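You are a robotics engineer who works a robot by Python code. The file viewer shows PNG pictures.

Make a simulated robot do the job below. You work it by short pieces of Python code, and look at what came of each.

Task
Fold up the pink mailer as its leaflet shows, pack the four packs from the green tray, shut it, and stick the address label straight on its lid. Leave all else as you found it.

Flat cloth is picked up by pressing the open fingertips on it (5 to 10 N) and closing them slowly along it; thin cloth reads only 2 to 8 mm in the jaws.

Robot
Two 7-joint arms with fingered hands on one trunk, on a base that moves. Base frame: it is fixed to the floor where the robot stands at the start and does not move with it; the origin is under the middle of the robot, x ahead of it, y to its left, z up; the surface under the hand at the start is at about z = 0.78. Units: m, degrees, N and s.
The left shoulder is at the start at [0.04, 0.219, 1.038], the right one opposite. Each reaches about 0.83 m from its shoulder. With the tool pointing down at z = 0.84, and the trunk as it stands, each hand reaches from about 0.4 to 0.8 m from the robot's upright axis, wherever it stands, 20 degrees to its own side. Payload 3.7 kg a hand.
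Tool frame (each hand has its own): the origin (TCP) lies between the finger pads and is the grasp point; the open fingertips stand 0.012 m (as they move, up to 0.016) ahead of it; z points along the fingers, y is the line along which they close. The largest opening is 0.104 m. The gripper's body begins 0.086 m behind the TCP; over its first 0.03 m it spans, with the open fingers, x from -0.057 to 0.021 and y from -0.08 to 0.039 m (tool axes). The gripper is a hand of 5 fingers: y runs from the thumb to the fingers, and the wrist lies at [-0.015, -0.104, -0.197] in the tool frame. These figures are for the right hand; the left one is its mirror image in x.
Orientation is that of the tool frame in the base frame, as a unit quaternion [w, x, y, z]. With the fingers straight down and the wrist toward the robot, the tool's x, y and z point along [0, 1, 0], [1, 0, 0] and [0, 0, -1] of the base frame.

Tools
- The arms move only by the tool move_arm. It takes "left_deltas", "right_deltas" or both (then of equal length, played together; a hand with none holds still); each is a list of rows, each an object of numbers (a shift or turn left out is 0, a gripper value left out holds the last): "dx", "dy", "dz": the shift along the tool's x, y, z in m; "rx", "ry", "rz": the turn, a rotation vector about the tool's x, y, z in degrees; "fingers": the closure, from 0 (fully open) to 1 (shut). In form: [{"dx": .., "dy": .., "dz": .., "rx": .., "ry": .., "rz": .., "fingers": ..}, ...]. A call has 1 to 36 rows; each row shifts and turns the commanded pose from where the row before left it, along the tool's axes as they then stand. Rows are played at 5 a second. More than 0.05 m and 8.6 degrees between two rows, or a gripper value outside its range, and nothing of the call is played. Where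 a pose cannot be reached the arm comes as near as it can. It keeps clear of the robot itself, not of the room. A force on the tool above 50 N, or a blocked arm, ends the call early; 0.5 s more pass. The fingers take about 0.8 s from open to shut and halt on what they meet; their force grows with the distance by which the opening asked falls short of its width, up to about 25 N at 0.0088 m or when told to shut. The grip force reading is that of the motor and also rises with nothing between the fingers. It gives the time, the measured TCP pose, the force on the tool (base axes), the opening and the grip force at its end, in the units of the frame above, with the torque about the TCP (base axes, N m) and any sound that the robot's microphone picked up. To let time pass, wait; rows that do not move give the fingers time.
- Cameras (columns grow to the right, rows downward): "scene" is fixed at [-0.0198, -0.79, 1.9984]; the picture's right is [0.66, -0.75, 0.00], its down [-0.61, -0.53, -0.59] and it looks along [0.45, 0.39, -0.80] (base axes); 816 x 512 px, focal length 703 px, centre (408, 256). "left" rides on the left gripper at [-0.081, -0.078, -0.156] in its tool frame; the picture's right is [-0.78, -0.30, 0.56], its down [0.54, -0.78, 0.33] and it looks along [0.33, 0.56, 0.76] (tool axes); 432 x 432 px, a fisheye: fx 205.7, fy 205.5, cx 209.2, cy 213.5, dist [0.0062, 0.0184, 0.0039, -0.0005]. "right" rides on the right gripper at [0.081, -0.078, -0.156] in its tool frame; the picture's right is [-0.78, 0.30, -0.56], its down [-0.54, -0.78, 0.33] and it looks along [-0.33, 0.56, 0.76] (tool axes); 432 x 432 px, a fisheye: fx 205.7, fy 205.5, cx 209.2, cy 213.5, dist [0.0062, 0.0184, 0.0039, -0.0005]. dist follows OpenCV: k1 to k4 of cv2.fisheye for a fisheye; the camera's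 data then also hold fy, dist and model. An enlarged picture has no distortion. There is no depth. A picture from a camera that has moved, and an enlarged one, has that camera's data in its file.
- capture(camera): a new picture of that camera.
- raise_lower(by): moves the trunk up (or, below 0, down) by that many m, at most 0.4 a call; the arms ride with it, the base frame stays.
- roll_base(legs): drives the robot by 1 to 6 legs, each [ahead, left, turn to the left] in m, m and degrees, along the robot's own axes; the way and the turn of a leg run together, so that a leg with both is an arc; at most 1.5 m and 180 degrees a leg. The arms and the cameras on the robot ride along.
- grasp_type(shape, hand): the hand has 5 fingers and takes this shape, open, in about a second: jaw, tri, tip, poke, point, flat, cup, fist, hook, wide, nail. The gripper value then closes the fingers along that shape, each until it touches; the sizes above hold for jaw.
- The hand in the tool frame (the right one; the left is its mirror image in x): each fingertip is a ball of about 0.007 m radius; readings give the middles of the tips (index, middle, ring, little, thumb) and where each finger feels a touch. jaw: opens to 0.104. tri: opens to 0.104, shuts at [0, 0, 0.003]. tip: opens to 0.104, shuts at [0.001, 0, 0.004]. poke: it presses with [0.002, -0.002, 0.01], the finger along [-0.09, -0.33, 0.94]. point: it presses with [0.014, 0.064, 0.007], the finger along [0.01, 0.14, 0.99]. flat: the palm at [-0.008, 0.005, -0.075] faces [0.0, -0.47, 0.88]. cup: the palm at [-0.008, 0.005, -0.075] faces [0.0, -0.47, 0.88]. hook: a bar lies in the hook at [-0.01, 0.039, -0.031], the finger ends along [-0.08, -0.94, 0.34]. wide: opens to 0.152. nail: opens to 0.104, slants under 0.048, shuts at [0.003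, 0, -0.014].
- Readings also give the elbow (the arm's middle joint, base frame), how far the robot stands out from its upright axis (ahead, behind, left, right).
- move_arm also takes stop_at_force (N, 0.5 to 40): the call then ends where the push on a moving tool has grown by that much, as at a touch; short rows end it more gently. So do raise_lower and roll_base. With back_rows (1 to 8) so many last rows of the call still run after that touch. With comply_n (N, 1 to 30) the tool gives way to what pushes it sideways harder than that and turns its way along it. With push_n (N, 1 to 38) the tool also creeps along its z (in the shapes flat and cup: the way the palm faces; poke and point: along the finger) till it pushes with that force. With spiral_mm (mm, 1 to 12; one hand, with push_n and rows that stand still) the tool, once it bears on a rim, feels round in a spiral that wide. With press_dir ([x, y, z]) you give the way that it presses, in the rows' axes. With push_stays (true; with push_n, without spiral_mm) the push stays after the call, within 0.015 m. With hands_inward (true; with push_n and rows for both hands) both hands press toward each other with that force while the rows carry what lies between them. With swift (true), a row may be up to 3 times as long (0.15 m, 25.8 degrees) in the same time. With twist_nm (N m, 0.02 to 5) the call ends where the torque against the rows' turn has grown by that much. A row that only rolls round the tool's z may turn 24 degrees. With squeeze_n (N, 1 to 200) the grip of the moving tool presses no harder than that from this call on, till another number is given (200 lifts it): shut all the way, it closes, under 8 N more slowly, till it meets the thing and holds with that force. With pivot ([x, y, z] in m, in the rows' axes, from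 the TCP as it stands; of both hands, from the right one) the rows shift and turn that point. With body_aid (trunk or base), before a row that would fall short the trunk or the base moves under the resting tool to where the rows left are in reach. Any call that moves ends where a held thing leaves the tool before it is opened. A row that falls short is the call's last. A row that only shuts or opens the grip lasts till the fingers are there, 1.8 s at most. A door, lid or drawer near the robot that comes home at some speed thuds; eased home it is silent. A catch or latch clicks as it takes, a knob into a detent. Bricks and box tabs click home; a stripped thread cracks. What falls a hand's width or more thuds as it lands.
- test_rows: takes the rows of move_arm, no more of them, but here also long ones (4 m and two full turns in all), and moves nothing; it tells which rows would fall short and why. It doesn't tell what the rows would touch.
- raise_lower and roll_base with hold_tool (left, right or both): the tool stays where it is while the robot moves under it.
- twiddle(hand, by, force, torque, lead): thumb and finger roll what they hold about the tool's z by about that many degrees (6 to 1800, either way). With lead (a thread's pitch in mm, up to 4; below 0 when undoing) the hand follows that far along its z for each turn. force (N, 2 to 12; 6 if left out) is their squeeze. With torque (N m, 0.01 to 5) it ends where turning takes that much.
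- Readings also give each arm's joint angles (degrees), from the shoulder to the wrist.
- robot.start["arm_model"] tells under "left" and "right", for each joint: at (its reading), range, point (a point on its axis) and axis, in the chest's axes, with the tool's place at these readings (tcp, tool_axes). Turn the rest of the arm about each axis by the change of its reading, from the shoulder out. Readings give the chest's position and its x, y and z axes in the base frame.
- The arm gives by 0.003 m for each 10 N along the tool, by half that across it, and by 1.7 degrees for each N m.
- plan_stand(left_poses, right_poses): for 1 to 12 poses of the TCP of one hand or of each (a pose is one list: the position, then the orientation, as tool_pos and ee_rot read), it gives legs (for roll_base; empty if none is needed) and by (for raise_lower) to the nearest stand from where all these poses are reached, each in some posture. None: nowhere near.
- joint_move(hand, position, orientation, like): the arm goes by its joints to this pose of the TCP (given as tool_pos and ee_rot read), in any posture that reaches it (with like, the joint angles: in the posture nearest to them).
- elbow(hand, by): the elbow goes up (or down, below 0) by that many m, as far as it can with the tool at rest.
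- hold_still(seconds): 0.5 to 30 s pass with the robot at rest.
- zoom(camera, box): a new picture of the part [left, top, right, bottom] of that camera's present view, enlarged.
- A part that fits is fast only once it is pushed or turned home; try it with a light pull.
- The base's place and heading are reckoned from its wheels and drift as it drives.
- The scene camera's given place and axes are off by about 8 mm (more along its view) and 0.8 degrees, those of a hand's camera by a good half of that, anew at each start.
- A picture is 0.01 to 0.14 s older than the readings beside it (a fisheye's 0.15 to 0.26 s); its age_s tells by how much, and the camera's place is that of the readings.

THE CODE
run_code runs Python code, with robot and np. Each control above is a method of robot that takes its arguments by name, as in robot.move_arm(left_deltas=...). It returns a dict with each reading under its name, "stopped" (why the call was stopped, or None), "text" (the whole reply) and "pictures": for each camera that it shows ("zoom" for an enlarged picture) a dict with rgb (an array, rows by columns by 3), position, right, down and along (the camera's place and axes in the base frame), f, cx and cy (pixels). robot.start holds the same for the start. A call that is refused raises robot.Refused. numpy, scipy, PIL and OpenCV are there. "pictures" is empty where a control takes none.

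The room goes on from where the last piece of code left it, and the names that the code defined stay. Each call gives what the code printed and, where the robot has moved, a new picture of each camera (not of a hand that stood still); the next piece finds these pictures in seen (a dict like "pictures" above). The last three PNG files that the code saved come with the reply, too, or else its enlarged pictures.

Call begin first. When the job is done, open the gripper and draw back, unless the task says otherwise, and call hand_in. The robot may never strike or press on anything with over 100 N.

Request:
begin()

```text
The code runs in /workdir/runs/start0.
t: 0.0
left_tool_pos: [0.59, 0.0095, 0.9921]
left_ee_rot: [-0.001, 0.706, 0.708, 0.0]
left_ft_force: [-0.6, 0.4, -0.2]
left_wrist_torque: [-0.03, -0.03, -0.01]
left_finger_gap: 0.1034
left_grip_force: 0.1
left_shape: jaw
left_fingertips: [[-0.0061, 0.0581, 0.003], [0.0109, 0.0588, 0.0043], [0.0278, 0.0604, -0.0003], [0.0431, 0.0568, -0.0193], [0.0002, -0.0593, 0.0022]]
left_joint angles: [90.3, 9.0, -59.8, 75.6, 48.6, -99.5, 53.2]
left_elbow: [0.3549, 0.2546, 1.0485]
right_tool_pos: [0.417, -0.3993, 1.0717]
right_ee_rot: [0.001, 0.708, 0.706, -0.001]
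right_ft_force: [0.4, -0.6, 0.5]
right_wrist_torque: [0.03, 0.01, 0.01]
right_finger_gap: 0.1035
right_grip_force: 0.1
right_shape: jaw
right_fingertips: [[0.0061, 0.0571, 0.0039], [-0.0107, 0.0587, 0.0043], [-0.0288, 0.0592, 0.0001], [-0.0425, 0.0569, -0.0195], [-0.0004, -0.0577, 0.0024]]
right_joint angles: [81.3, 68.8, -28.4, 104.5, -100.9, 110.6, -154.7]
right_elbow: [0.1632, -0.5104, 1.0351]
trunk travel left (down, up): [-0.275, 0.196]
robot x, y, heading: [0.0015, -0.0012, -0.1]
stands out: [0.666, 0.409, 0.326, 0.587]
chest position: [0.0017, -0.002, 1.037]
chest axes: [[1.0, 0.0, -0.0018], [0.0, 1.0, 0.0019], [0.0018, -0.0019, 1.0]]
at 0 s; pictures: scene, right, left
```

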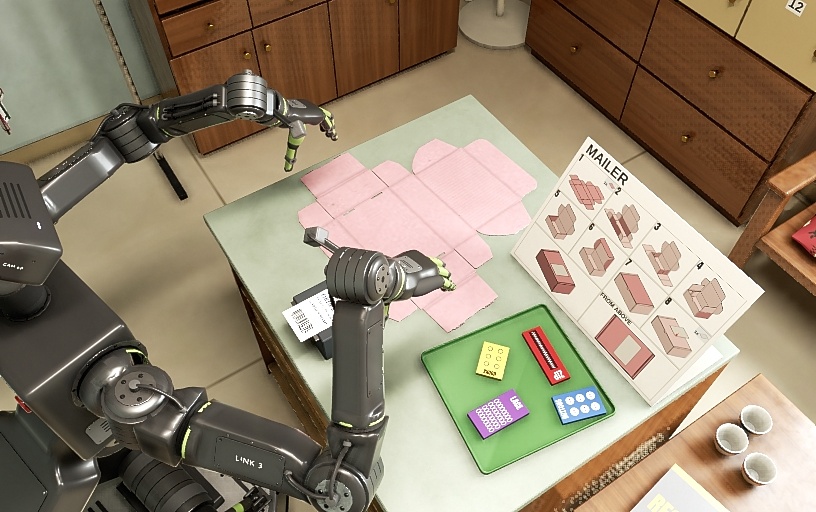

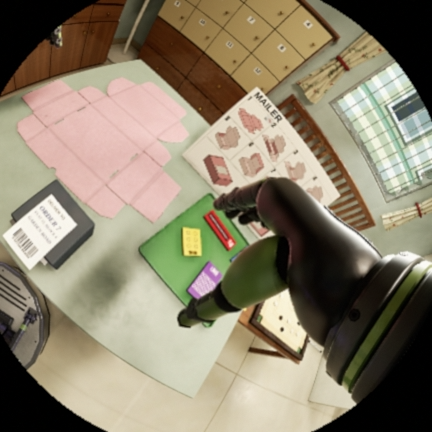

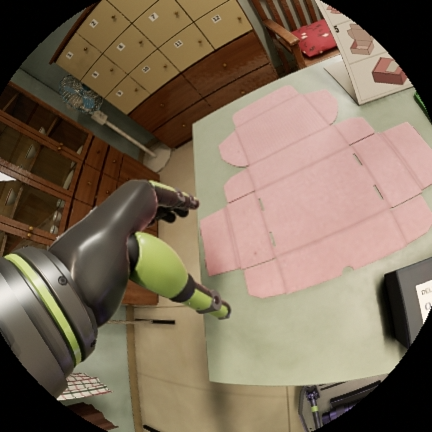

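```python
from PIL import Image
print(robot.start.keys())
r=robot.zoom(camera='scene', box=[500,125,780,415])
p=r['pictures']['zoom']; print(p['rgb'].shape, {k:v for k,v in p.items() if k!='rgb'})
Image.fromarray(p['rgb']).save('leaf.png')
r=robot.zoom(camera='scene', box=[520,130,660,270]); Image.fromarray(r['pictures']['zoom']['rgb']).save('leaf1.png')
r=robot.zoom(camera='scene', box=[625,205,765,345]); Image.fromarray(r['pictures']['zoom']['rgb']).save('leaf2.png')
```

```text
dict_keys(['stopped', 'text', 't', 'left_tool_pos', 'left_ee_rot', 'left_ft_force', 'left_wrist_torque', 'left_finger_gap', 'left_grip_force', 'left_shape', 'left_fingertips', 'left_joint angles', 'left_elbow', 'right_tool_pos', 'right_ee_rot', 'right_ft_force', 'right_wrist_torque', 'right_finger_gap', 'right_grip_force', 'right_shape', 'right_fingertips', 'right_joint angles', 'right_elbow', 'trunk travel left (down, up)', 'robot x, y, heading', 'stands out', 'chest position', 'chest axes', 'pictures', 'arm_model'])
(512, 816, 3) {'position': array([-0.0198, -0.79  ,  1.9984]), 'right': array([ 0.6584, -0.7527,  0.    ]), 'down': array([-0.6057, -0.5298, -0.5937]), 'along': array([ 0.4468,  0.3909, -0.8047]), 'f': 1241.8, 'cx': 95.7, 'cy': 231.3, 'age_s': 0.062}
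at 0 s; pictures: leaf.png, leaf1.png, leaf2.png
```

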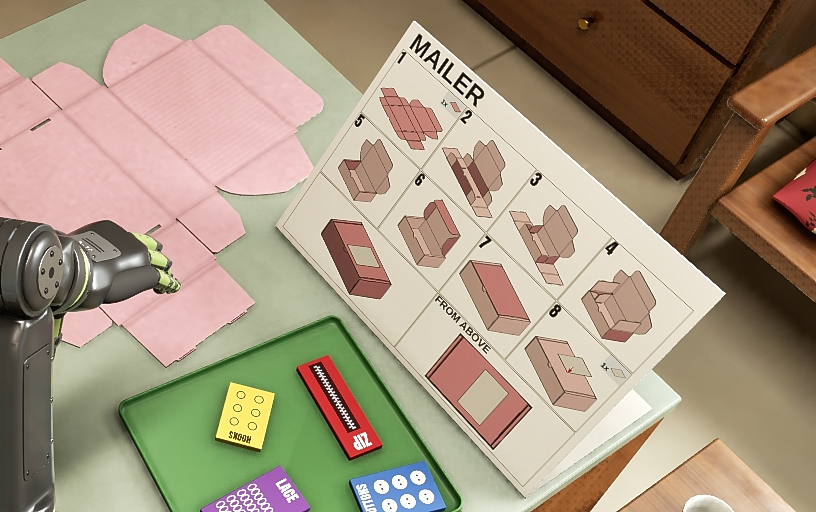

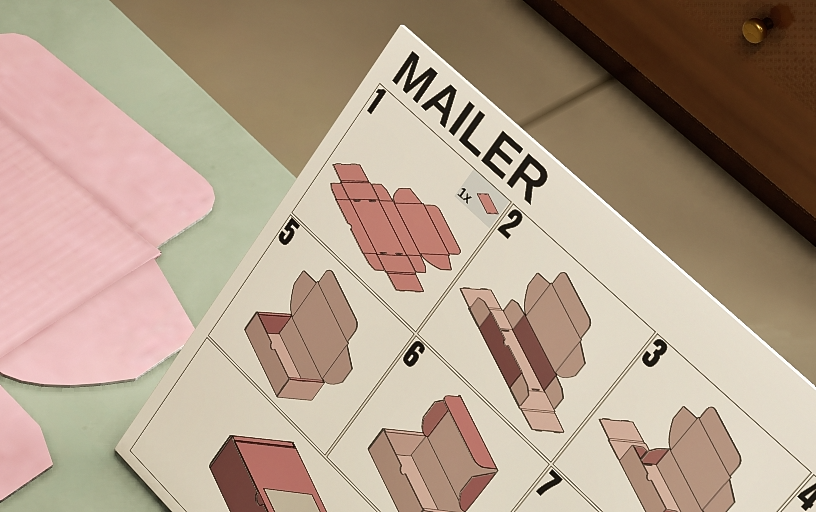

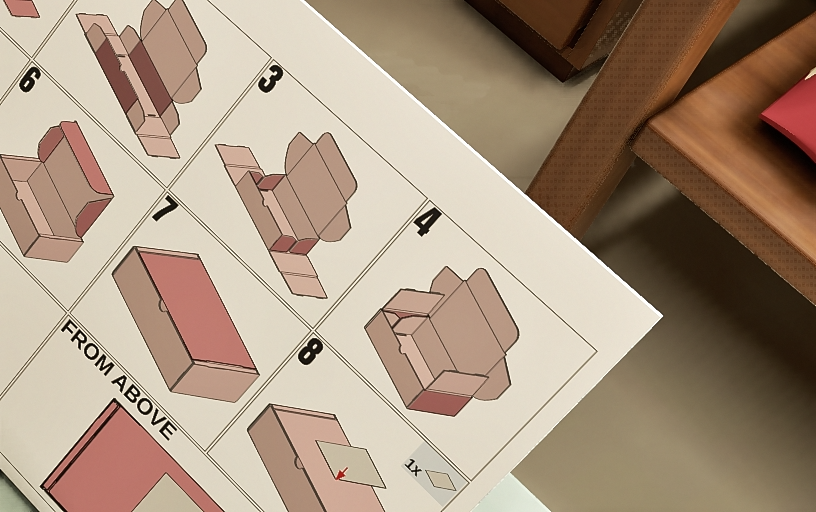

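```python
import cv2
from scipy.spatial.transform import Rotation as Rot
def cam_R(p): return np.stack([p['right'],p['down'],p['along']],1)
def ray(p,u,v):
    if p.get('model') is not None and 'dist' in p and p['dist'] is not None:
        K=np.array([[p['f'],0,p['cx']],[0,p.get('fy',p['f']),p['cy']],[0,0,1.]])
        xy=cv2.fisheye.undistortPoints(np.array([[[u,v]]],float),K,np.array(p['dist'],float)).ravel()
        d=np.array([xy[0],xy[1],1.])
    else:
        d=np.array([(u-p['cx'])/p['f'],(v-p['cy'])/p['f'],1.])
    d=cam_R(p)@d
    return d/np.linalg.norm(d)
def onplane(p,u,v,z):
    d=ray(p,u,v); o=np.array(p['position']); return o+d*(z-o[2])/d[2]
def proj(p,P):
    P=np.atleast_2d(np.array(P,float)); c=(P-np.array(p['position']))@cam_R(p)
    if p.get('model') is not None and 'dist' in p and p['dist'] is not None:
        r=np.hypot(c[:,0],c[:,1]); th=np.arctan2(r,c[:,2]); k=p['dist']
        td=th*(1+k[0]*th**2+k[1]*th**4+k[2]*th**6+k[3]*th**8); s=td/np.maximum(r,1e-9)
        return np.stack([p['f']*c[:,0]*s+p['cx'],p.get('fy',p['f'])*c[:,1]*s+p['cy']],1)
    return np.stack([p['f']*c[:,0]/c[:,2]+p['cx'],p['f']*c[:,1]/c[:,2]+p['cy']],1)
S0=robot.start['pictures']
print({k:{a:b for a,b in v.items() if a!='rgb'} for k,v in S0.items()})
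# mosaic: leaflet corners in scene
sc=S0['scene']
src=np.array([[588,137],[765,291],[650,404],[512,253]],np.float32)
W,H=1800,1300
Hm=cv2.getPerspectiveTransform(np.array([[0,0],[W,0],[W,H],[0,H]],np.float32),src)
gx,gy=np.meshgrid(np.arange(W),np.arange(H))
uv=cv2.perspectiveTransform(np.stack([gx,gy],-1).reshape(-1,1,2).astype(np.float32),Hm).reshape(-1,2)
dirs=np.concatenate([(uv-[sc['cx'],sc['cy']])/sc['f'],np.ones((len(uv),1))],1)@cam_R(sc).T
out=np.zeros((H,W,3),np.uint8); best=np.full((H,W),1e9)
for cy_ in (170,230,290,350):
  for cx_ in (570,650,730):
    z=robot.zoom(camera='scene',box=[cx_-65,cy_-41,cx_+65,cy_+41])['pictures']['zoom']
    q=proj(z,np.array(sc['position'])+dirs).reshape(H,W,2).astype(np.float32)
    im=cv2.remap(z['rgb'],q[...,0],q[...,1],cv2.INTER_LINEAR)
    d=np.maximum(abs(q[...,0]-408)/408,abs(q[...,1]-256)/256)
    m=d<best; m&=d<1; out[m]=im[m]; best[m]=d[m]
Image.fromarray(out[100:900,0:900]).save('l1.png');Image.fromarray(out[100:900,900:]).save('l2.png');Image.fromarray(out[800:,:]).save('l3.png')
```

```text
{'scene': {'position': array([-0.0198, -0.79  ,  1.9984]), 'right': array([ 0.6584, -0.7527,  0.    ]), 'down': array([-0.6057, -0.5298, -0.5937]), 'along': array([ 0.4468,  0.3909, -0.8047]), 'f': 703.4, 'cx': 408.0, 'cy': 256.0, 'age_s': 0.062}, 'right': {'position': array([ 0.3411, -0.3173,  1.229 ]), 'right': array([ 0.2961, -0.7766,  0.556 ]), 'down': array([-0.7771, -0.5343, -0.3325]), 'along': array([ 0.5554, -0.3337, -0.7617]), 'f': 205.7, 'cx': 209.2, 'cy': 213.5, 'fy': 205.5, 'dist': array([ 0.0062,  0.0184,  0.0039, -0.0005]), 'model': 'fisheye', 'age_s': 0.175}, 'left': {'position': array([ 0.513 , -0.0714,  1.1468]), 'right': array([-0.296 , -0.7758, -0.5572]), 'down': array([-0.7776,  0.5345, -0.331 ]), 'along': array([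 0.5546,  0.3354, -0.7615]), 'f': 205.7, 'cx': 209.2, 'cy': 213.5, 'fy': 205.5, 'dist': array([ 0.0062,  0.0184,  0.0039, -0.0005]), 'model': 'fisheye', 'age_s': 0.159}}
at 0 s; pictures: l1.png, l2.png, l3.png
```

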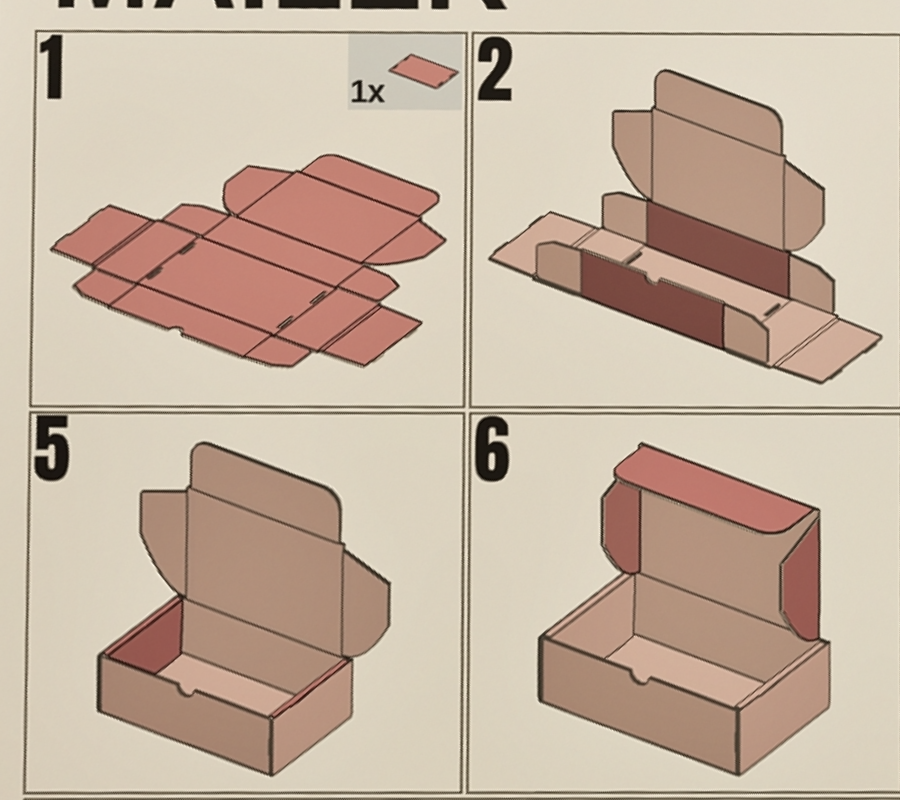

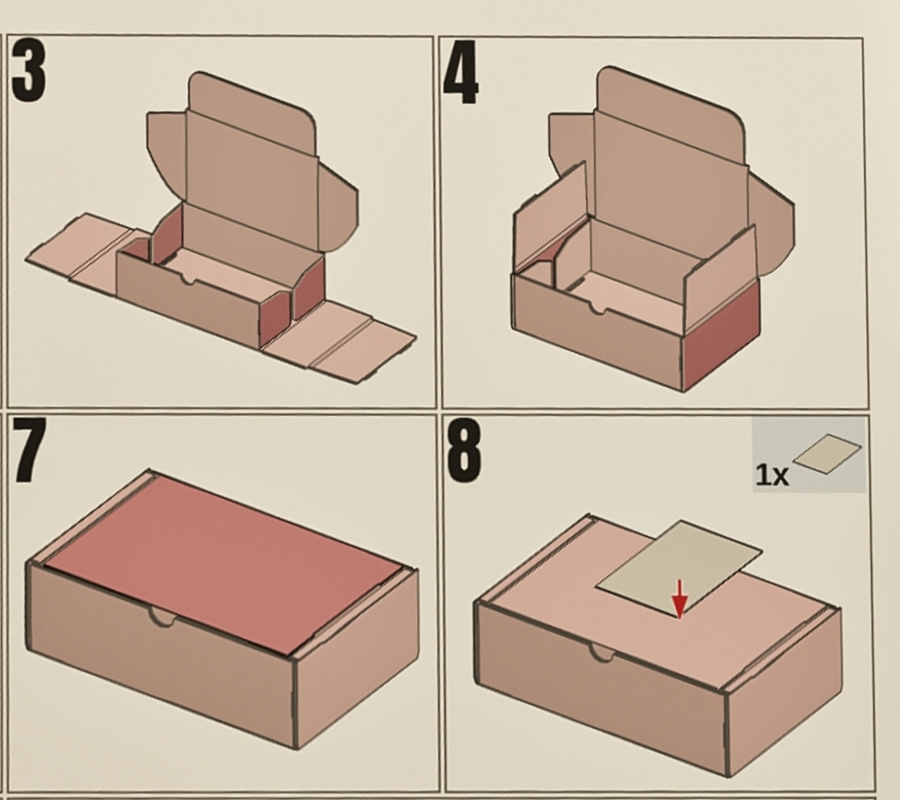

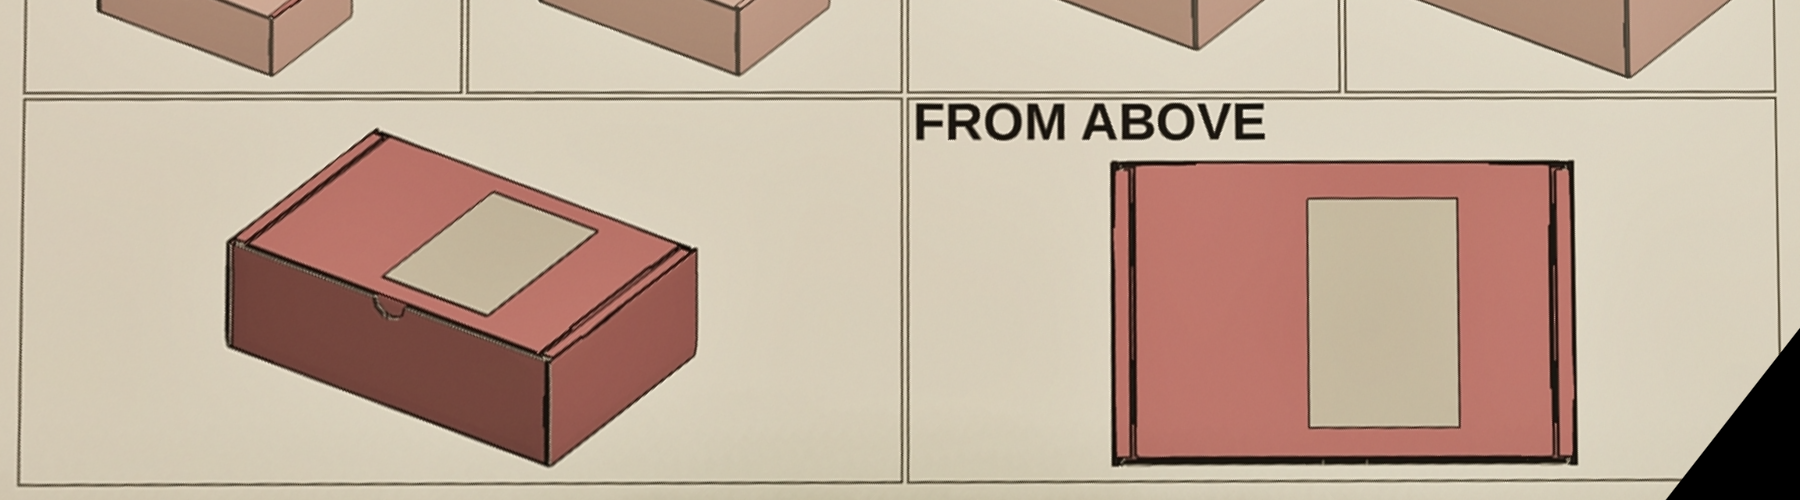

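```python
def ortho(pics,x0,x1,y0,y1,z,res=0.001,grid=0.05):
    # picture: up = +x, left = +y
    xs=np.arange(x1,x0,-res); ys=np.arange(y1,y0,-res)
    X,Y=np.meshgrid(xs,ys,indexing='ij')
    P=np.stack([X,Y,np.full_like(X,z)],-1).reshape(-1,3)
    out=np.zeros(X.shape+(3,),np.uint8); best=np.full(X.shape,1e9)
    for p in pics:
        h,w=p['rgb'].shape[:2]
        q=proj(p,P).reshape(X.shape+(2,)).astype(np.float32)
        front=((P-np.array(p['position']))@np.array(p['along'])).reshape(X.shape)>0
        im=cv2.remap(p['rgb'],q[...,0]-0.5,q[...,1]-0.5,cv2.INTER_CUBIC)
        d=np.maximum(abs(q[...,0]-w/2)/(w/2),abs(q[...,1]-h/2)/(h/2))
        m=(d<best)&(d<1)&front; out[m]=im[m]; best[m]=d[m]
    out=np.ascontiguousarray(out)
    if grid:
        for x in np.arange(np.ceil(x0/grid)*grid,x1,grid):
            r=int(round((x1-x)/res)); cv2.line(out,(0,r),(8,r),(0,0,255),1); cv2.putText(out,'%.2f'%x,(10,r+4),0,0.4,(0,0,255),1)
            for y in np.arange(np.ceil(y0/grid)*grid,y1,grid):
                c=int(round((y1-y)/res)); cv2.drawMarker(out,(c,r),(0,0,255),cv2.MARKER_CROSS,5,1)
        for y in np.arange(np.ceil(y0/grid)*grid,y1,grid):
            c=int(round((y1-y)/res)); cv2.putText(out,'%.2f'%y,(c-18,12),0,0.4,(0,0,255),1)
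    return out
def zoomat(cam,P,half,base=None):
    p=base if base is not None else (S0['scene'] if cam=='scene' else robot.capture(camera=cam)['pictures'][cam])
    u,v=proj(p,P)[0]; h,w=p['rgb'].shape[:2]
    hw=half; hh=half*h/w
    u=min(max(u,hw),w-hw); v=min(max(v,hh),h-hh)
    return robot.zoom(camera=cam,box=[int(u-hw),int(v-hh),int(u+hw),int(v+hh)])['pictures']['zoom']
def save(im,n): Image.fromarray(im).save(n)
save(ortho([S0['scene']],0.25,1.15,-0.8,0.35,0.78,0.001),'o1.png')
zs=[zoomat('scene',[x,y,0.78],90) for x in (0.55,0.7,0.85) for y in (0.12,-0.05,-0.25)]
save(ortho(zs,0.4,1.0,-0.4,0.25,0.78,0.0006),'o2.png')
save(ortho([S0['left']],0.4,1.0,-0.4,0.25,0.78,0.0006),'o3.png')
```

```text
at 0 s; pictures: o1.png, o2.png, o3.png
```

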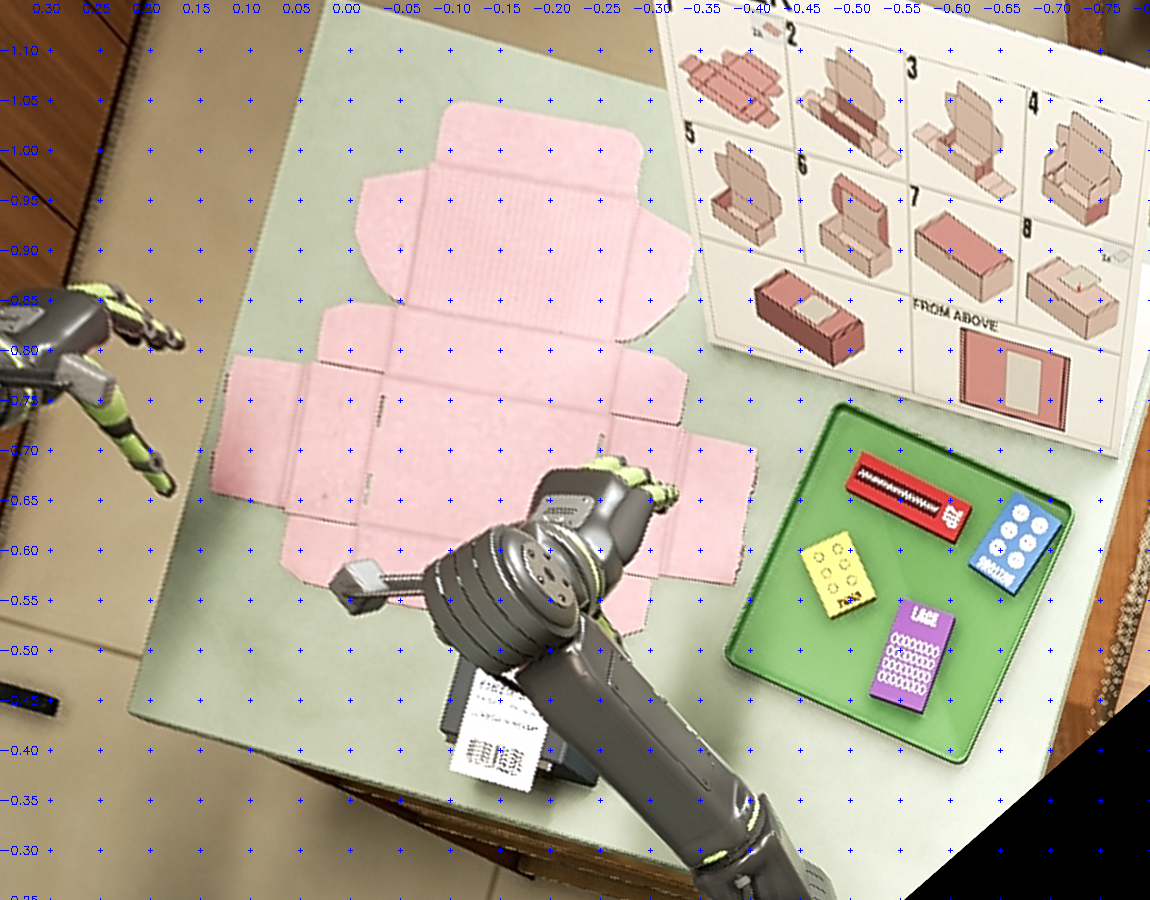

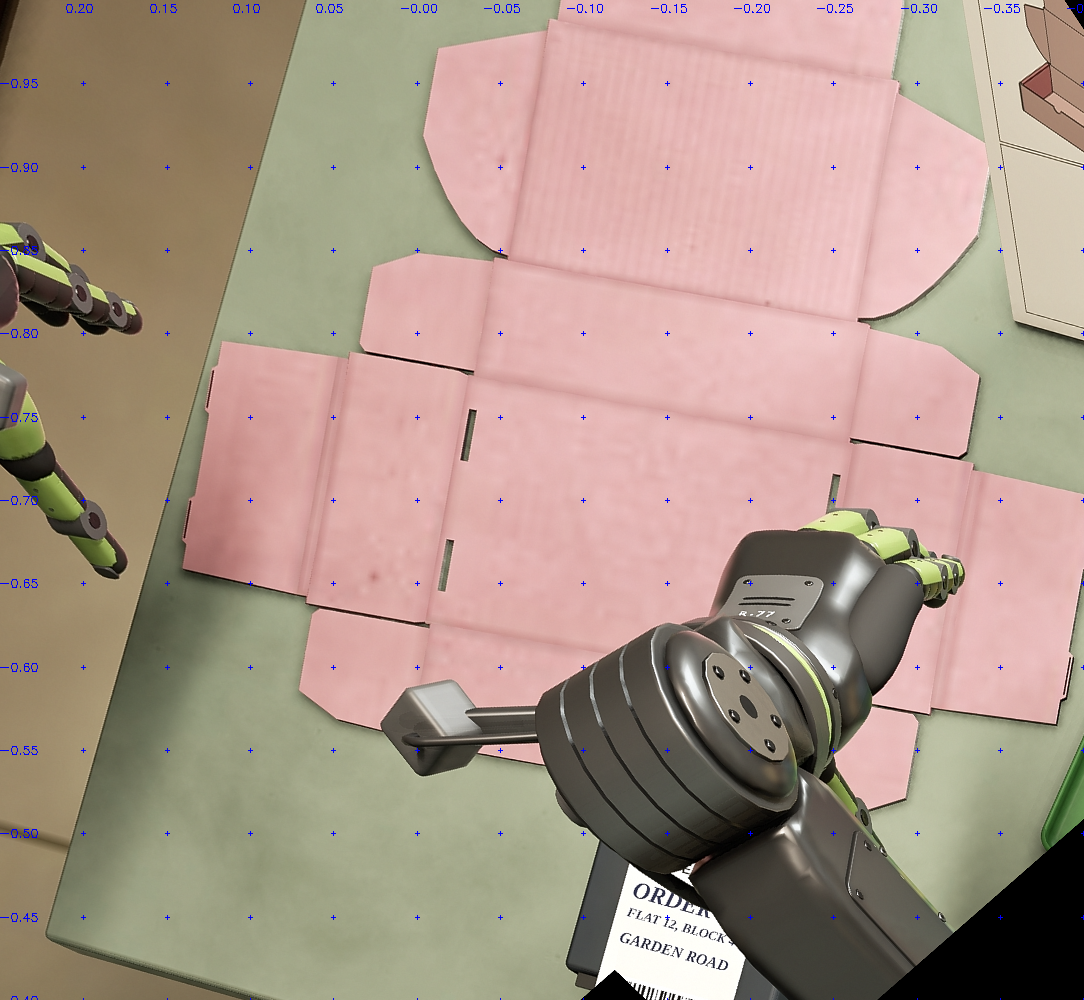

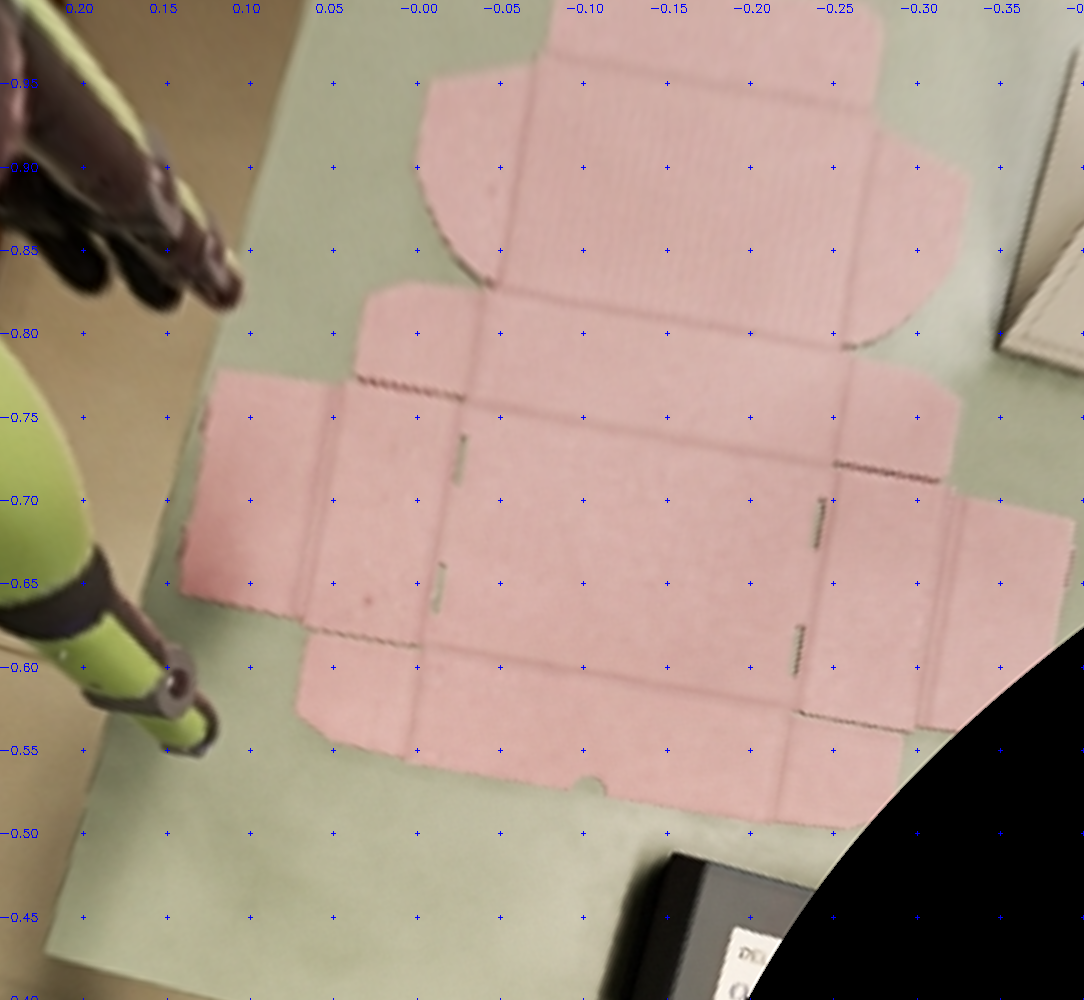

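```python
import json
print(json.dumps(robot.start['arm_model'],default=lambda o:np.array(o).tolist()))
LAST=dict(robot.start)
def q2R(q): return Rot.from_quat([q[1],q[2],q[3],q[0]]).as_matrix()
def R2q(R):
    q=Rot.from_matrix(R).as_quat(); return [float(q[3]),float(q[0]),float(q[1]),float(q[2])]
def meas(h): return np.array(LAST[h+'_tool_pos'],float), q2R(LAST[h+'_ee_rot'])
z=zoomat('right',[0.43,-0.23,0.83],50); save(z['rgb'],'a.png')
z=robot.zoom(camera='scene',box=[250,270,386,355])['pictures']['zoom']; save(z['rgb'],'b.png')
z=robot.zoom(camera='scene',box=[230,80,390,180])['pictures']['zoom']; save(z['rgb'],'c.png')
```

```text
{"left": {"at": [90.27, 8.97, -59.78, 75.63, 48.58, -99.55, 53.16], "range": [[-66.0, 170.0], [-23.0, 147.0], [-147.0, 147.0], [2.0, 144.0], [-164.0, 164.0], [-115.0, 115.0], [-172.0, 172.0]], "point": [[0.0382, 0.1525, 0.0004], [0.0382, 0.2211, 0.0002], [0.1322, 0.2359, 0.0008], [0.3541, 0.2535, 0.0123], [0.4075, 0.1869, 0.0559], [0.4817, 0.0302, 0.1538], [0.5149, 0.0301, 0.1099]], "axis": [[0.0, -1.0, 0.0019], [-0.0064, 0.0019, 1.0], [-0.9878, -0.1559, -0.006], [0.0839, -0.4988, -0.8627], [-0.3725, 0.7872, -0.4914], [-0.6375, -0.6019, -0.481], [-0.6033, 0.0017, 0.7975]], "slides": [false, false, false, false, false, false, false], "tcp": [0.5865, 0.0147, -0.0433], "tool_axes": [[-0.0012, 1.0, -0.003], [1.0, 0.0012, 0.0018], [0.0018, -0.003, -1.0]]}, "right": {"at": [81.33, 68.81, -28.39, 104.5, -100.95, 110.63, -154.73], "range": [[-66.0, 170.0], [-23.0, 147.0], [-147.0, 147.0], [2.0, 144.0], [-164.0, 164.0], [-115.0, 115.0], [-172.0, 172.0]], "point": [[0.0382, -0.1487, 0.0009], [0.0382, -0.2172, 0.0011], [0.0722, -0.3059, -0.0039], [0.163, -0.5095, 0.0006], [0.216, -0.4891, 0.0777], [0.308, -0.4092, 0.2352], [0.3412, -0.4093, 0.1914]],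 "axis": [[0.0, -1.0, 0.0019], [-0.149, -0.0018, -0.9888], [0.3575, -0.9325, -0.0521], [-0.7402, -0.3169, 0.593], [0.4618, 0.4014, 0.791], [-0.3392, 0.9039, -0.2607], [0.6044, -0.003, -0.7967]], "slides": [false, false, false, false, false, false, false], "tcp": [0.413, -0.3949, 0.0383], "tool_axes": [[0.001, 1.0, -0.003], [1.0, -0.0009, 0.0032], [0.0032, -0.003, -1.0]]}}
at 0 s; pictures: a.png, b.png, c.png
```

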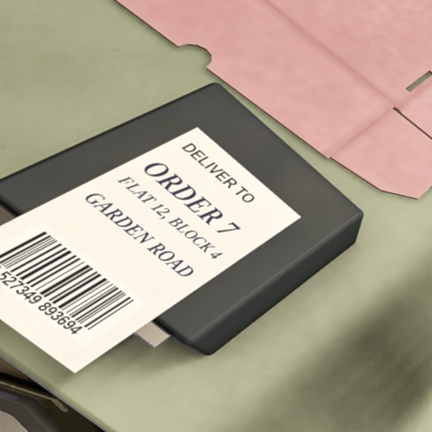

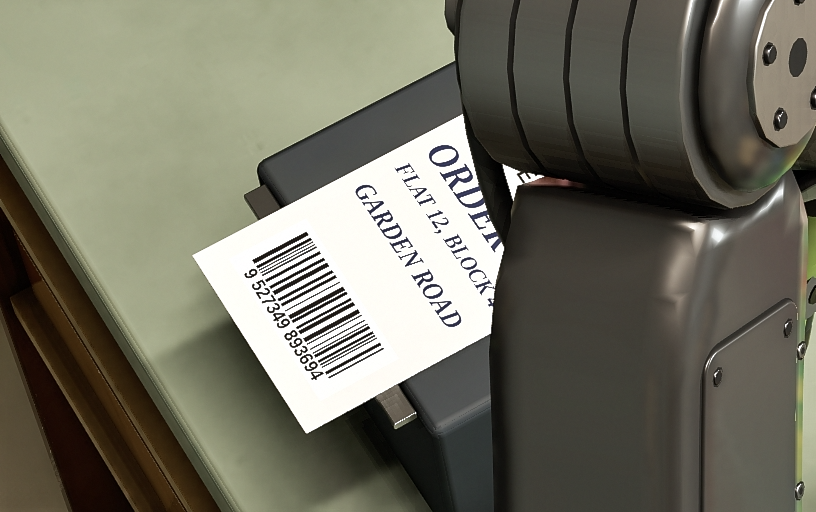

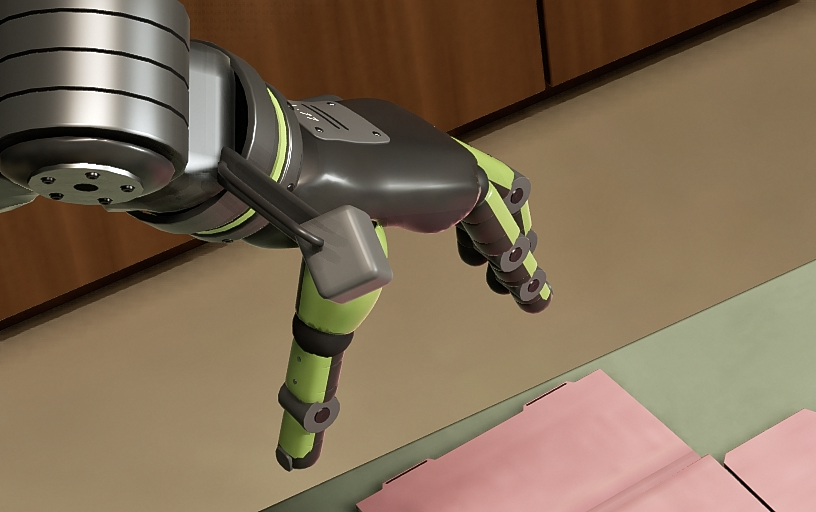

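```python
AM=robot.start['arm_model']
def FK(h,q,frames=False):
    m=AM[h]; R=np.eye(3); t=np.zeros(3); pts=[]; axs=[]
    for i in range(7):
        a=np.array(m['axis'][i]); a=a/np.linalg.norm(a); p=np.array(m['point'][i])
        pts.append(R@p+t); axs.append(R@a)
        Ri=Rot.from_rotvec(a*np.radians(q[i]-m['at'][i])).as_matrix()
        t=R@(p-Ri@p)+t; R=R@Ri
    P=R@np.array(m['tcp'])+t; Rt=R@np.array(m['tool_axes']).T
    if frames: return P,Rt,np.array(pts),np.array(axs)
    return P,Rt
def chest(): return np.array(LAST['chest position']), np.array(LAST['chest axes']).T
for h in ('left','right'):
    P,Rt=FK(h,LAST[h+'_joint angles']); c,Rc=chest(); print(c+Rc@P, meas(h)[0], np.round(Rc@Rt-meas(h)[1],3).ravel())
CMD={h:meas(h) for h in ('left','right')}
FING={'left':0.0,'right':0.0}
def upd(r):
    global LAST
    for k,v in r.items():
        if k not in('pictures',): LAST[k]=v
    return r
def sync(h=None):
    for k in ([h] if h else ('left','right')): CMD[k]=meas(k)
def brief(r,hs=('left','right')):
    s='t=%.1f stop=%s'%(r.get('t',-1),r.get('stopped'))
    for h in hs:
        p,R=meas(h); e=(p-CMD[h][0])*1000; ea=np.degrees(Rot.from_matrix(R@CMD[h][1].T).magnitude())
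        s+='\n %s p=%s err=%s mm %.1f deg F=%s gap=%s grip=%s'%(h[0],np.round(p,4).tolist(),np.round(e,1).tolist(),ea,LAST[h+'_ft_force'],LAST.get(h+'_finger_gap'),LAST.get(h+'_grip_force'))
    known=('t','stopped','text','pictures','trunk travel left (down, up)','robot x, y, heading','stands out','chest position','chest axes')
    for k,v in r.items():
        if k in known: continue
        if any(k==h+'_'+x for h in('left','right') for x in('tool_pos','ee_rot','ft_force','wrist_torque','finger_gap','grip_force','shape','fingertips','joint angles','elbow')): continue
        s+='\n  %s: %s'%(k,v)
    print(s)
def slerp(R0,R1,s): return R0@Rot.from_rotvec(Rot.from_matrix(R0.T@R1).as_rotvec()*s).as_matrix()
def nsteps(a,b,step,astep):
    return max(1,int(np.ceil(max(np.linalg.norm(b[0]-a[0])/step,np.degrees(Rot.from_matrix(a[1].T@b[1]).magnitude())/astep)-1e-6)))
def row(a,b,f=None):
    d=a[1].T@(b[0]-a[0]); rv=np.degrees(Rot.from_matrix(a[1].T@b[1]).as_rotvec())
    r=dict(dx=float(d[0]),dy=float(d[1]),dz=float(d[2]),rx=float(rv[0]),ry=float(rv[1]),rz=float(rv[2]))
    if f is not None: r['fingers']=float(f)
    return r
def expand(wps,step,astep):
    # wps: {hand:[(p,R[,f]),...]} equal length lists -> dense lists
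    hs=list(wps); n=len(wps[hs[0]]); out={h:[] for h in hs}; cur={h:(CMD[h][0],CMD[h][1],FING[h]) for h in hs}
    for i in range(n):
        nx={}
        for h in hs:
            w=wps[h][i]
            nx[h]=(np.array(w[0],float) if w[0] is not None else cur[h][0], w[1] if len(w)>1 and w[1] is not None else cur[h][1], w[2] if len(w)>2 and w[2] is not None else cur[h][2])
        k=max(nsteps(cur[h],nx[h],step,astep) for h in hs)
        for h in hs:
            for j in range(1,k+1):
                s=j/k; out[h].append((cur[h][0]*(1-s)+nx[h][0]*s,slerp(cur[h][1],nx[h][1],s),cur[h][2]*(1-s)+nx[h][2]*s))
            cur[h]=nx[h]
    return out
def mv(left=None,right=None,step=0.03,astep=7,quiet=False,test=False,**kw):
    wps={}
    if left is not None: wps['left']=left
    if right is not None: wps['right']=right
    D=expand(wps,step,astep); hs=list(D); n=len(D[hs[0]]); r=None
    cur={h:CMD[h] for h in hs}
    if test:
        args={}
        for h in hs:
            L=[CMD[h]]+D[h]
            idx=list(range(len(L))) if n<=36 else sorted(set(np.linspace(0,n,37).round().astype(int)))
            args[h+'_deltas']=[row(L[idx[i]],L[idx[i+1]]) for i in range(len(idx)-1)]
        r=robot.test_rows(**args); print(r['text'][:900]); return r
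    for i0 in range(0,n,36):
        args={}
        for h in hs:
            rows=[]
            for w in D[h][i0:i0+36]:
                rows.append(row(cur[h],w,w[2] if abs(w[2]-FING[h])>1e-6 else None)); cur[h]=(w[0],w[1]); FING[h]=w[2]
            args[h+'_deltas']=rows
        r=upd(robot.move_arm(**args,**kw))
        for h in hs: CMD[h]=cur[h]
        if r.get('stopped'): break
    if not quiet or r.get('stopped'): brief(r,hs)
    if r.get('stopped') or kw.get('push_n') or kw.get('comply_n'):
        for h in hs: sync(h)
    return r
def shape(h,s):
    r=upd(robot.grasp_type(shape=s,hand=h)); FING[h]=0.0; return r
def fing(h,f,**kw):
    r=upd(robot.move_arm(**{h+'_deltas':[{'fingers':float(f)}]},**kw)); FING[h]=f; return r
RD=np.array([[0,1,0],[1,0,0],[0,0,-1.]]).T
def Rz(d): return Rot.from_euler('z',d,degrees=True).as_matrix()
def Rax(a,d): a=np.array(a,float); return Rot.from_rotvec(a/np.linalg.norm(a)*np.radians(d)).as_matrix()
r=shape('left','nail'); print(r['text'])
for f in (0.3,0.5,0.6,0.7,0.8,0.9,1.0):
    r=fing('left',f); print(f,r['left_finger_gap'],r['left_fingertips'])
    if f in(0.6,1.0):
        z=robot.zoom(camera='scene',box=[250,90,370,165])['pictures']['zoom']; save(z['rgb'],'n%d.png'%(f*10))
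print(r['text'])
```

```text
[0.58839341 0.01296636 0.99285158] [0.59   0.0095 0.9921] [ 0.001  0.     0.002  0.    -0.001 -0.003 -0.003  0.002 -0.   ]
[ 0.41484467 -0.39668358  1.07358169] [ 0.417  -0.3993  1.0717] [-0.002  0.     0.001  0.     0.003  0.003  0.003  0.001 -0.   ]
t: 0.9
left_tool_pos: [0.5897, 0.01, 0.992]
left_ee_rot: [-0.001, 0.706, 0.708, 0.001]
left_ft_force: [0.0, -0.5, 0.7]
left_wrist_torque: [-0.01, -0.04, -0.02]
left_finger_gap: 0.1029
left_grip_force: 0.1
left_shape: nail
left_fingertips: [[-0.0011, 0.0582, 0.0039], [0.009, -0.0038, -0.0416], [0.0246, -0.0077, -0.0495], [0.037, -0.0074, -0.0563], [0.0002, -0.0593, 0.0022]]
left_joint angles: [90.3, 9.0, -59.8, 75.7, 48.6, -99.6, 53.1]
left_elbow: [0.3549, 0.2546, 1.0485]
right_tool_pos: [0.4172, -0.3994, 1.0719]
right_ee_rot: [-0.001, 0.708, 0.706, -0.001]
right_ft_force: [0.0, 0.4, -0.6]
right_wrist_torque: [0.0, 0.0, 0.0]
right_finger_gap: 0.1035
right_grip_force: 0.1
right_shape: jaw
right_fingertips: [[0.0061, 0.0571, 0.0039], [-0.0107, 0.0587, 0.0043], [-0.0288, 0.0592, 0.0001], [-0.0425, 0.0569, -0.0195], [-0.0004, -0.0577, 0.0024]]
right_joint angles: [81.4, 68.7, -28.4, 104.4, -101.0, 110.7, -154.8]
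right_elbow: [0.1632, -0.5104, 1.0351]
trunk travel left (down, up): [-0.275, 0.196]
robot x, y, heading: [0.0015, -0.0012, -0.1]
stands out: [0.657, 0.409, 0.326, 0.586]
chest position: [0.0017, -0.002, 1.037]
chest axes: [[1.0, 0.0, -0.0017], [0.0, 1.0, 0.0019], [0.0017, -0.0019, 1.0]]
0.3 0.0715 [[-0.0007, 0.0421, 0.0032], [0.0085, -0.0041, -0.0472], [0.0254, -0.0071, -0.0552], [0.0372, -0.0094, -0.0611], [0.0005, -0.0451, 0.0034]]
0.5 0.0521 [[-0.0002, 0.0332, -0.0119], [0.0085, -0.0041, -0.0472], [0.0255, -0.0071, -0.0562], [0.0358, -0.0079, -0.0619], [0.0003, -0.0334, -0.0121]]
0.6 0.0418 [[-0.0014, 0.0274, -0.0141], [0.0085, -0.0041, -0.0472], [0.0255, -0.0072, -0.0554], [0.0358, -0.0079, -0.0619], [-0.0012, -0.0292, -0.0134]]
0.7 0.0304 [[-0.0016, 0.0219, -0.014], [0.0085, -0.0041, -0.0472], [0.0255, -0.0072, -0.0554], [0.0354, -0.0079, -0.0619], [-0.0023, -0.0236, -0.0151]]
0.8 0.0194 [[-0.0026, 0.0178, -0.0128], [0.0085, -0.0041, -0.0472], [0.0255, -0.0072, -0.0554], [0.0364, -0.0082, -0.0619], [-0.0022, -0.0171, -0.0151]]
0.9 0.01 [[-0.0024, 0.0125, -0.0139], [0.0085, -0.0041, -0.0472], [0.0255, -0.0072, -0.0554], [0.0366, -0.0081, -0.0616], [-0.003, -0.013, -0.0152]]
1.0 0.0001 [[-0.0036, 0.0045, -0.0135], [0.0084, -0.0032, -0.0485], [0.0251, -0.0068, -0.0557], [0.0361, -0.0081, -0.0614], [-0.0025, -0.0071, -0.0145]]
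t: 9.8
left_tool_pos: [0.5897, 0.0117, 0.9916]
left_ee_rot: [-0.001, 0.706, 0.708, 0.001]
left_ft_force: [-0.5, -0.6, -0.4]
left_mean force: [-0.12, -0.1, 0.16]
left_wrist_torque: [-0.01, 0.01, -0.03]
left_finger_gap: 0.0001
left_grip_force: 24.7
left_shape: nail
left_fingertips: [[-0.0036, 0.0045, -0.0135], [0.0084, -0.0032, -0.0485], [0.0251, -0.0068, -0.0557], [0.0361, -0.0081, -0.0614], [-0.0025, -0.0071, -0.0145]]
left_joint angles: [90.4, 9.1, -59.7, 75.7, 48.7, -99.7, 53.1]
left_elbow: [0.3565, 0.2532, 1.05]
right_tool_pos: [0.4173, -0.3993, 1.0718]
right_ee_rot: [-0.001, 0.708, 0.706, -0.001]
right_ft_force: [-1.2, 0.1, 0.2]
right_mean force: [-0.04, -0.19, 0.21]
right_wrist_torque: [0.0, -0.01, 0.02]
right_finger_gap: 0.1035
right_grip_force: 0.0
right_shape: jaw
right_fingertips: [[0.0061, 0.0571, 0.0039], [-0.0107, 0.0587, 0.0043], [-0.0288, 0.0592, 0.0001], [-0.0425, 0.0569, -0.0195], [-0.0004, -0.0577, 0.0024]]
right_joint angles: [81.4, 68.7, -28.4, 104.4, -101.0, 110.7, -154.8]
right_elbow: [0.1632, -0.5104, 1.0351]
left joints allow a turn about the tool's z of: [100.0, -70.0]
trunk travel left (down, up): [-0.275, 0.196]
robot x, y, heading: [0.0015, -0.0012, -0.1]
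stands out: [0.639, 0.409, 0.326, 0.586]
chest position: [0.0017, -0.002, 1.037]
chest axes: [[1.0, 0.0, -0.0017], [0.0, 1.0, 0.0019], [0.0017, -0.0019, 1.0]]
at 10 s; pictures: scene, left, n6.png, n10.png
```

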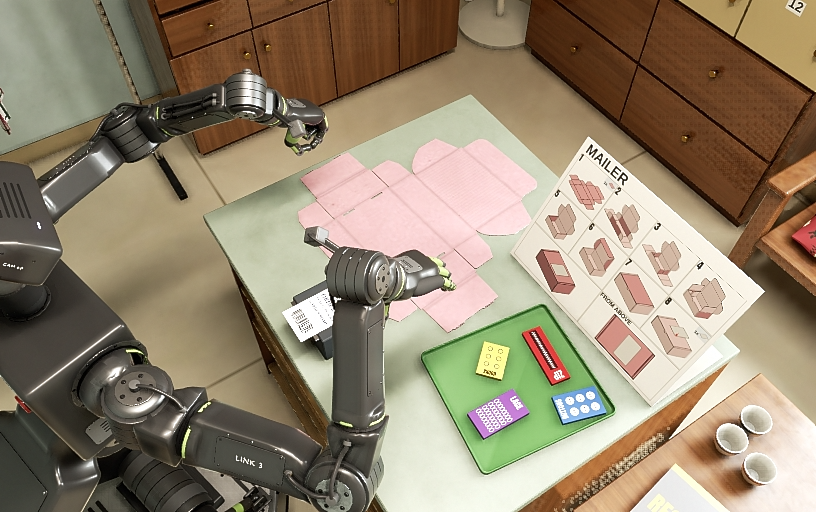

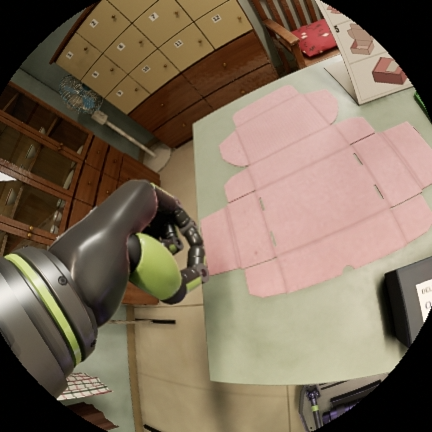

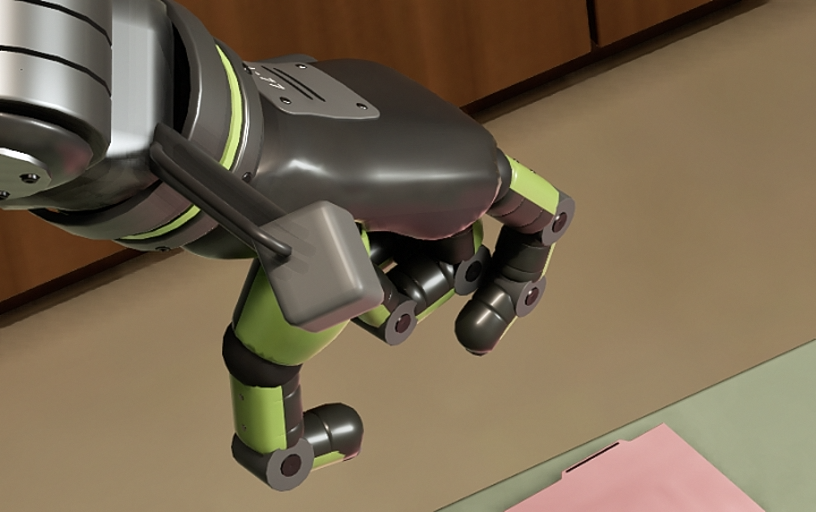

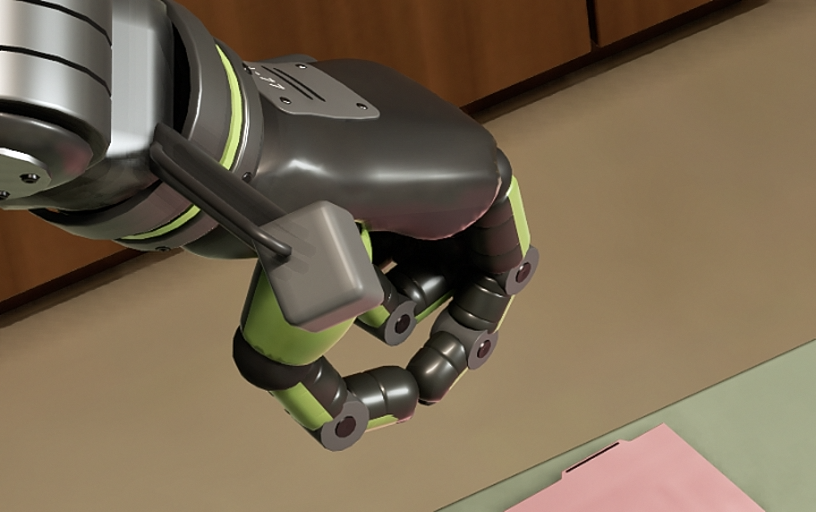

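```python
ims=[]
for s,f in (('point',0),('poke',0),('flat',0),('hook',0),('tip',0),('tip',0.8),('jaw',0.8),('tri',0.8),('fist',0),('cup',0),('wide',0),('flat',0.5)):
    r=shape('left',s)
    if f: r=fing('left',f)
    print(s,f,r['left_finger_gap'],r['left_fingertips'])
    z=robot.zoom(camera='scene',box=[250,80,386,165])['pictures']['zoom']['rgb']
    z=cv2.resize(z,(544,341)); cv2.putText(z,'%s %.1f'%(s,f),(10,30),0,1,(0,255,255),2); ims.append(z)
r=shape('left','jaw')
save(np.vstack([np.hstack(ims[0:3]),np.hstack(ims[3:6])]),'a.png'); save(np.vstack([np.hstack(ims[6:9]),np.hstack(ims[9:12])]),'b.png')
```

```text
point 0 0.0001 [[-0.0134, 0.0638, 0.0003], [0.0088, -0.0084, -0.054], [0.0249, -0.011, -0.0576], [0.0372, -0.0116, -0.0616], [-0.018, 0.0325, -0.0271]]
poke 0 0.0001 [[-0.0004, 0.0131, 0.0059], [0.0083, -0.0039, -0.0426], [0.0252, -0.0068, -0.0483], [0.0385, -0.0086, -0.0562], [-0.0361, 0.04, -0.0298]]
flat 0 0.0001 [[-0.0089, 0.0924, -0.0192], [0.0109, 0.1021, -0.0159], [0.0321, 0.0889, -0.0169], [0.0562, 0.0668, -0.0282], [-0.0436, 0.0543, -0.045]]
hook 0 0.0403 [[-0.0087, 0.0357, -0.0142], [0.0112, 0.0403, -0.0106], [0.0285, 0.0355, -0.0134], [0.0481, 0.0253, -0.0286], [-0.0473, 0.0497, -0.0428]]
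tip 0 0.0917 [[-0.0011, 0.0582, 0.0025], [0.0081, -0.0028, -0.0454], [0.0247, -0.0062, -0.0527], [0.0368, -0.0081, -0.0562], [-0.0075, -0.0538, 0.0023]]
tip 0.8 0.0183 [[-0.0012, 0.0169, 0.004], [0.0095, -0.0036, -0.0472], [0.0256, -0.006, -0.0549], [0.0375, -0.0091, -0.0624], [0.0003, -0.0177, 0.0036]]
jaw 0.8 0.0221 [[-0.0063, 0.0172, 0.0044], [0.0109, 0.0182, 0.0046], [0.0282, 0.0179, -0.0001], [0.0426, 0.0197, -0.0118], [0.0001, -0.0178, 0.0033]]
tri 0.8 0.0205 [[-0.0087, 0.018, 0.0043], [0.0087, 0.0178, 0.0045], [0.0254, -0.0068, -0.0554], [0.0364, -0.0077, -0.0626], [0.0004, -0.0183, 0.003]]
fist 0 0.0 [[-0.0062, -0.007, -0.0544], [0.0107, -0.0079, -0.0528], [0.0252, -0.0102, -0.0585], [0.037, -0.01, -0.0619], [-0.0208, 0.0211, -0.0199]]
cup 0 0.0453 [[-0.0179, 0.0941, -0.0221], [0.0093, 0.1071, -0.0188], [0.0373, 0.0917, -0.018], [0.0645, 0.0673, -0.0298], [-0.0543, 0.0389, -0.034]]
wide 0 0.1281 [[-0.0068, 0.0831, -0.0151], [0.0115, 0.0832, -0.0138], [0.0285, 0.083, -0.0172], [0.0502, 0.0782, -0.0379], [-0.0055, -0.0806, -0.0106]]
flat 0.5 0.0963 [[-0.0122, 0.0956, -0.0239], [0.0116, 0.1056, -0.0183], [0.0339, 0.0965, -0.0239], [0.0552, 0.0763, -0.036], [-0.0405, 0.0579, -0.0469]]
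at 36 s; pictures: scene, left, a.png, b.png
```

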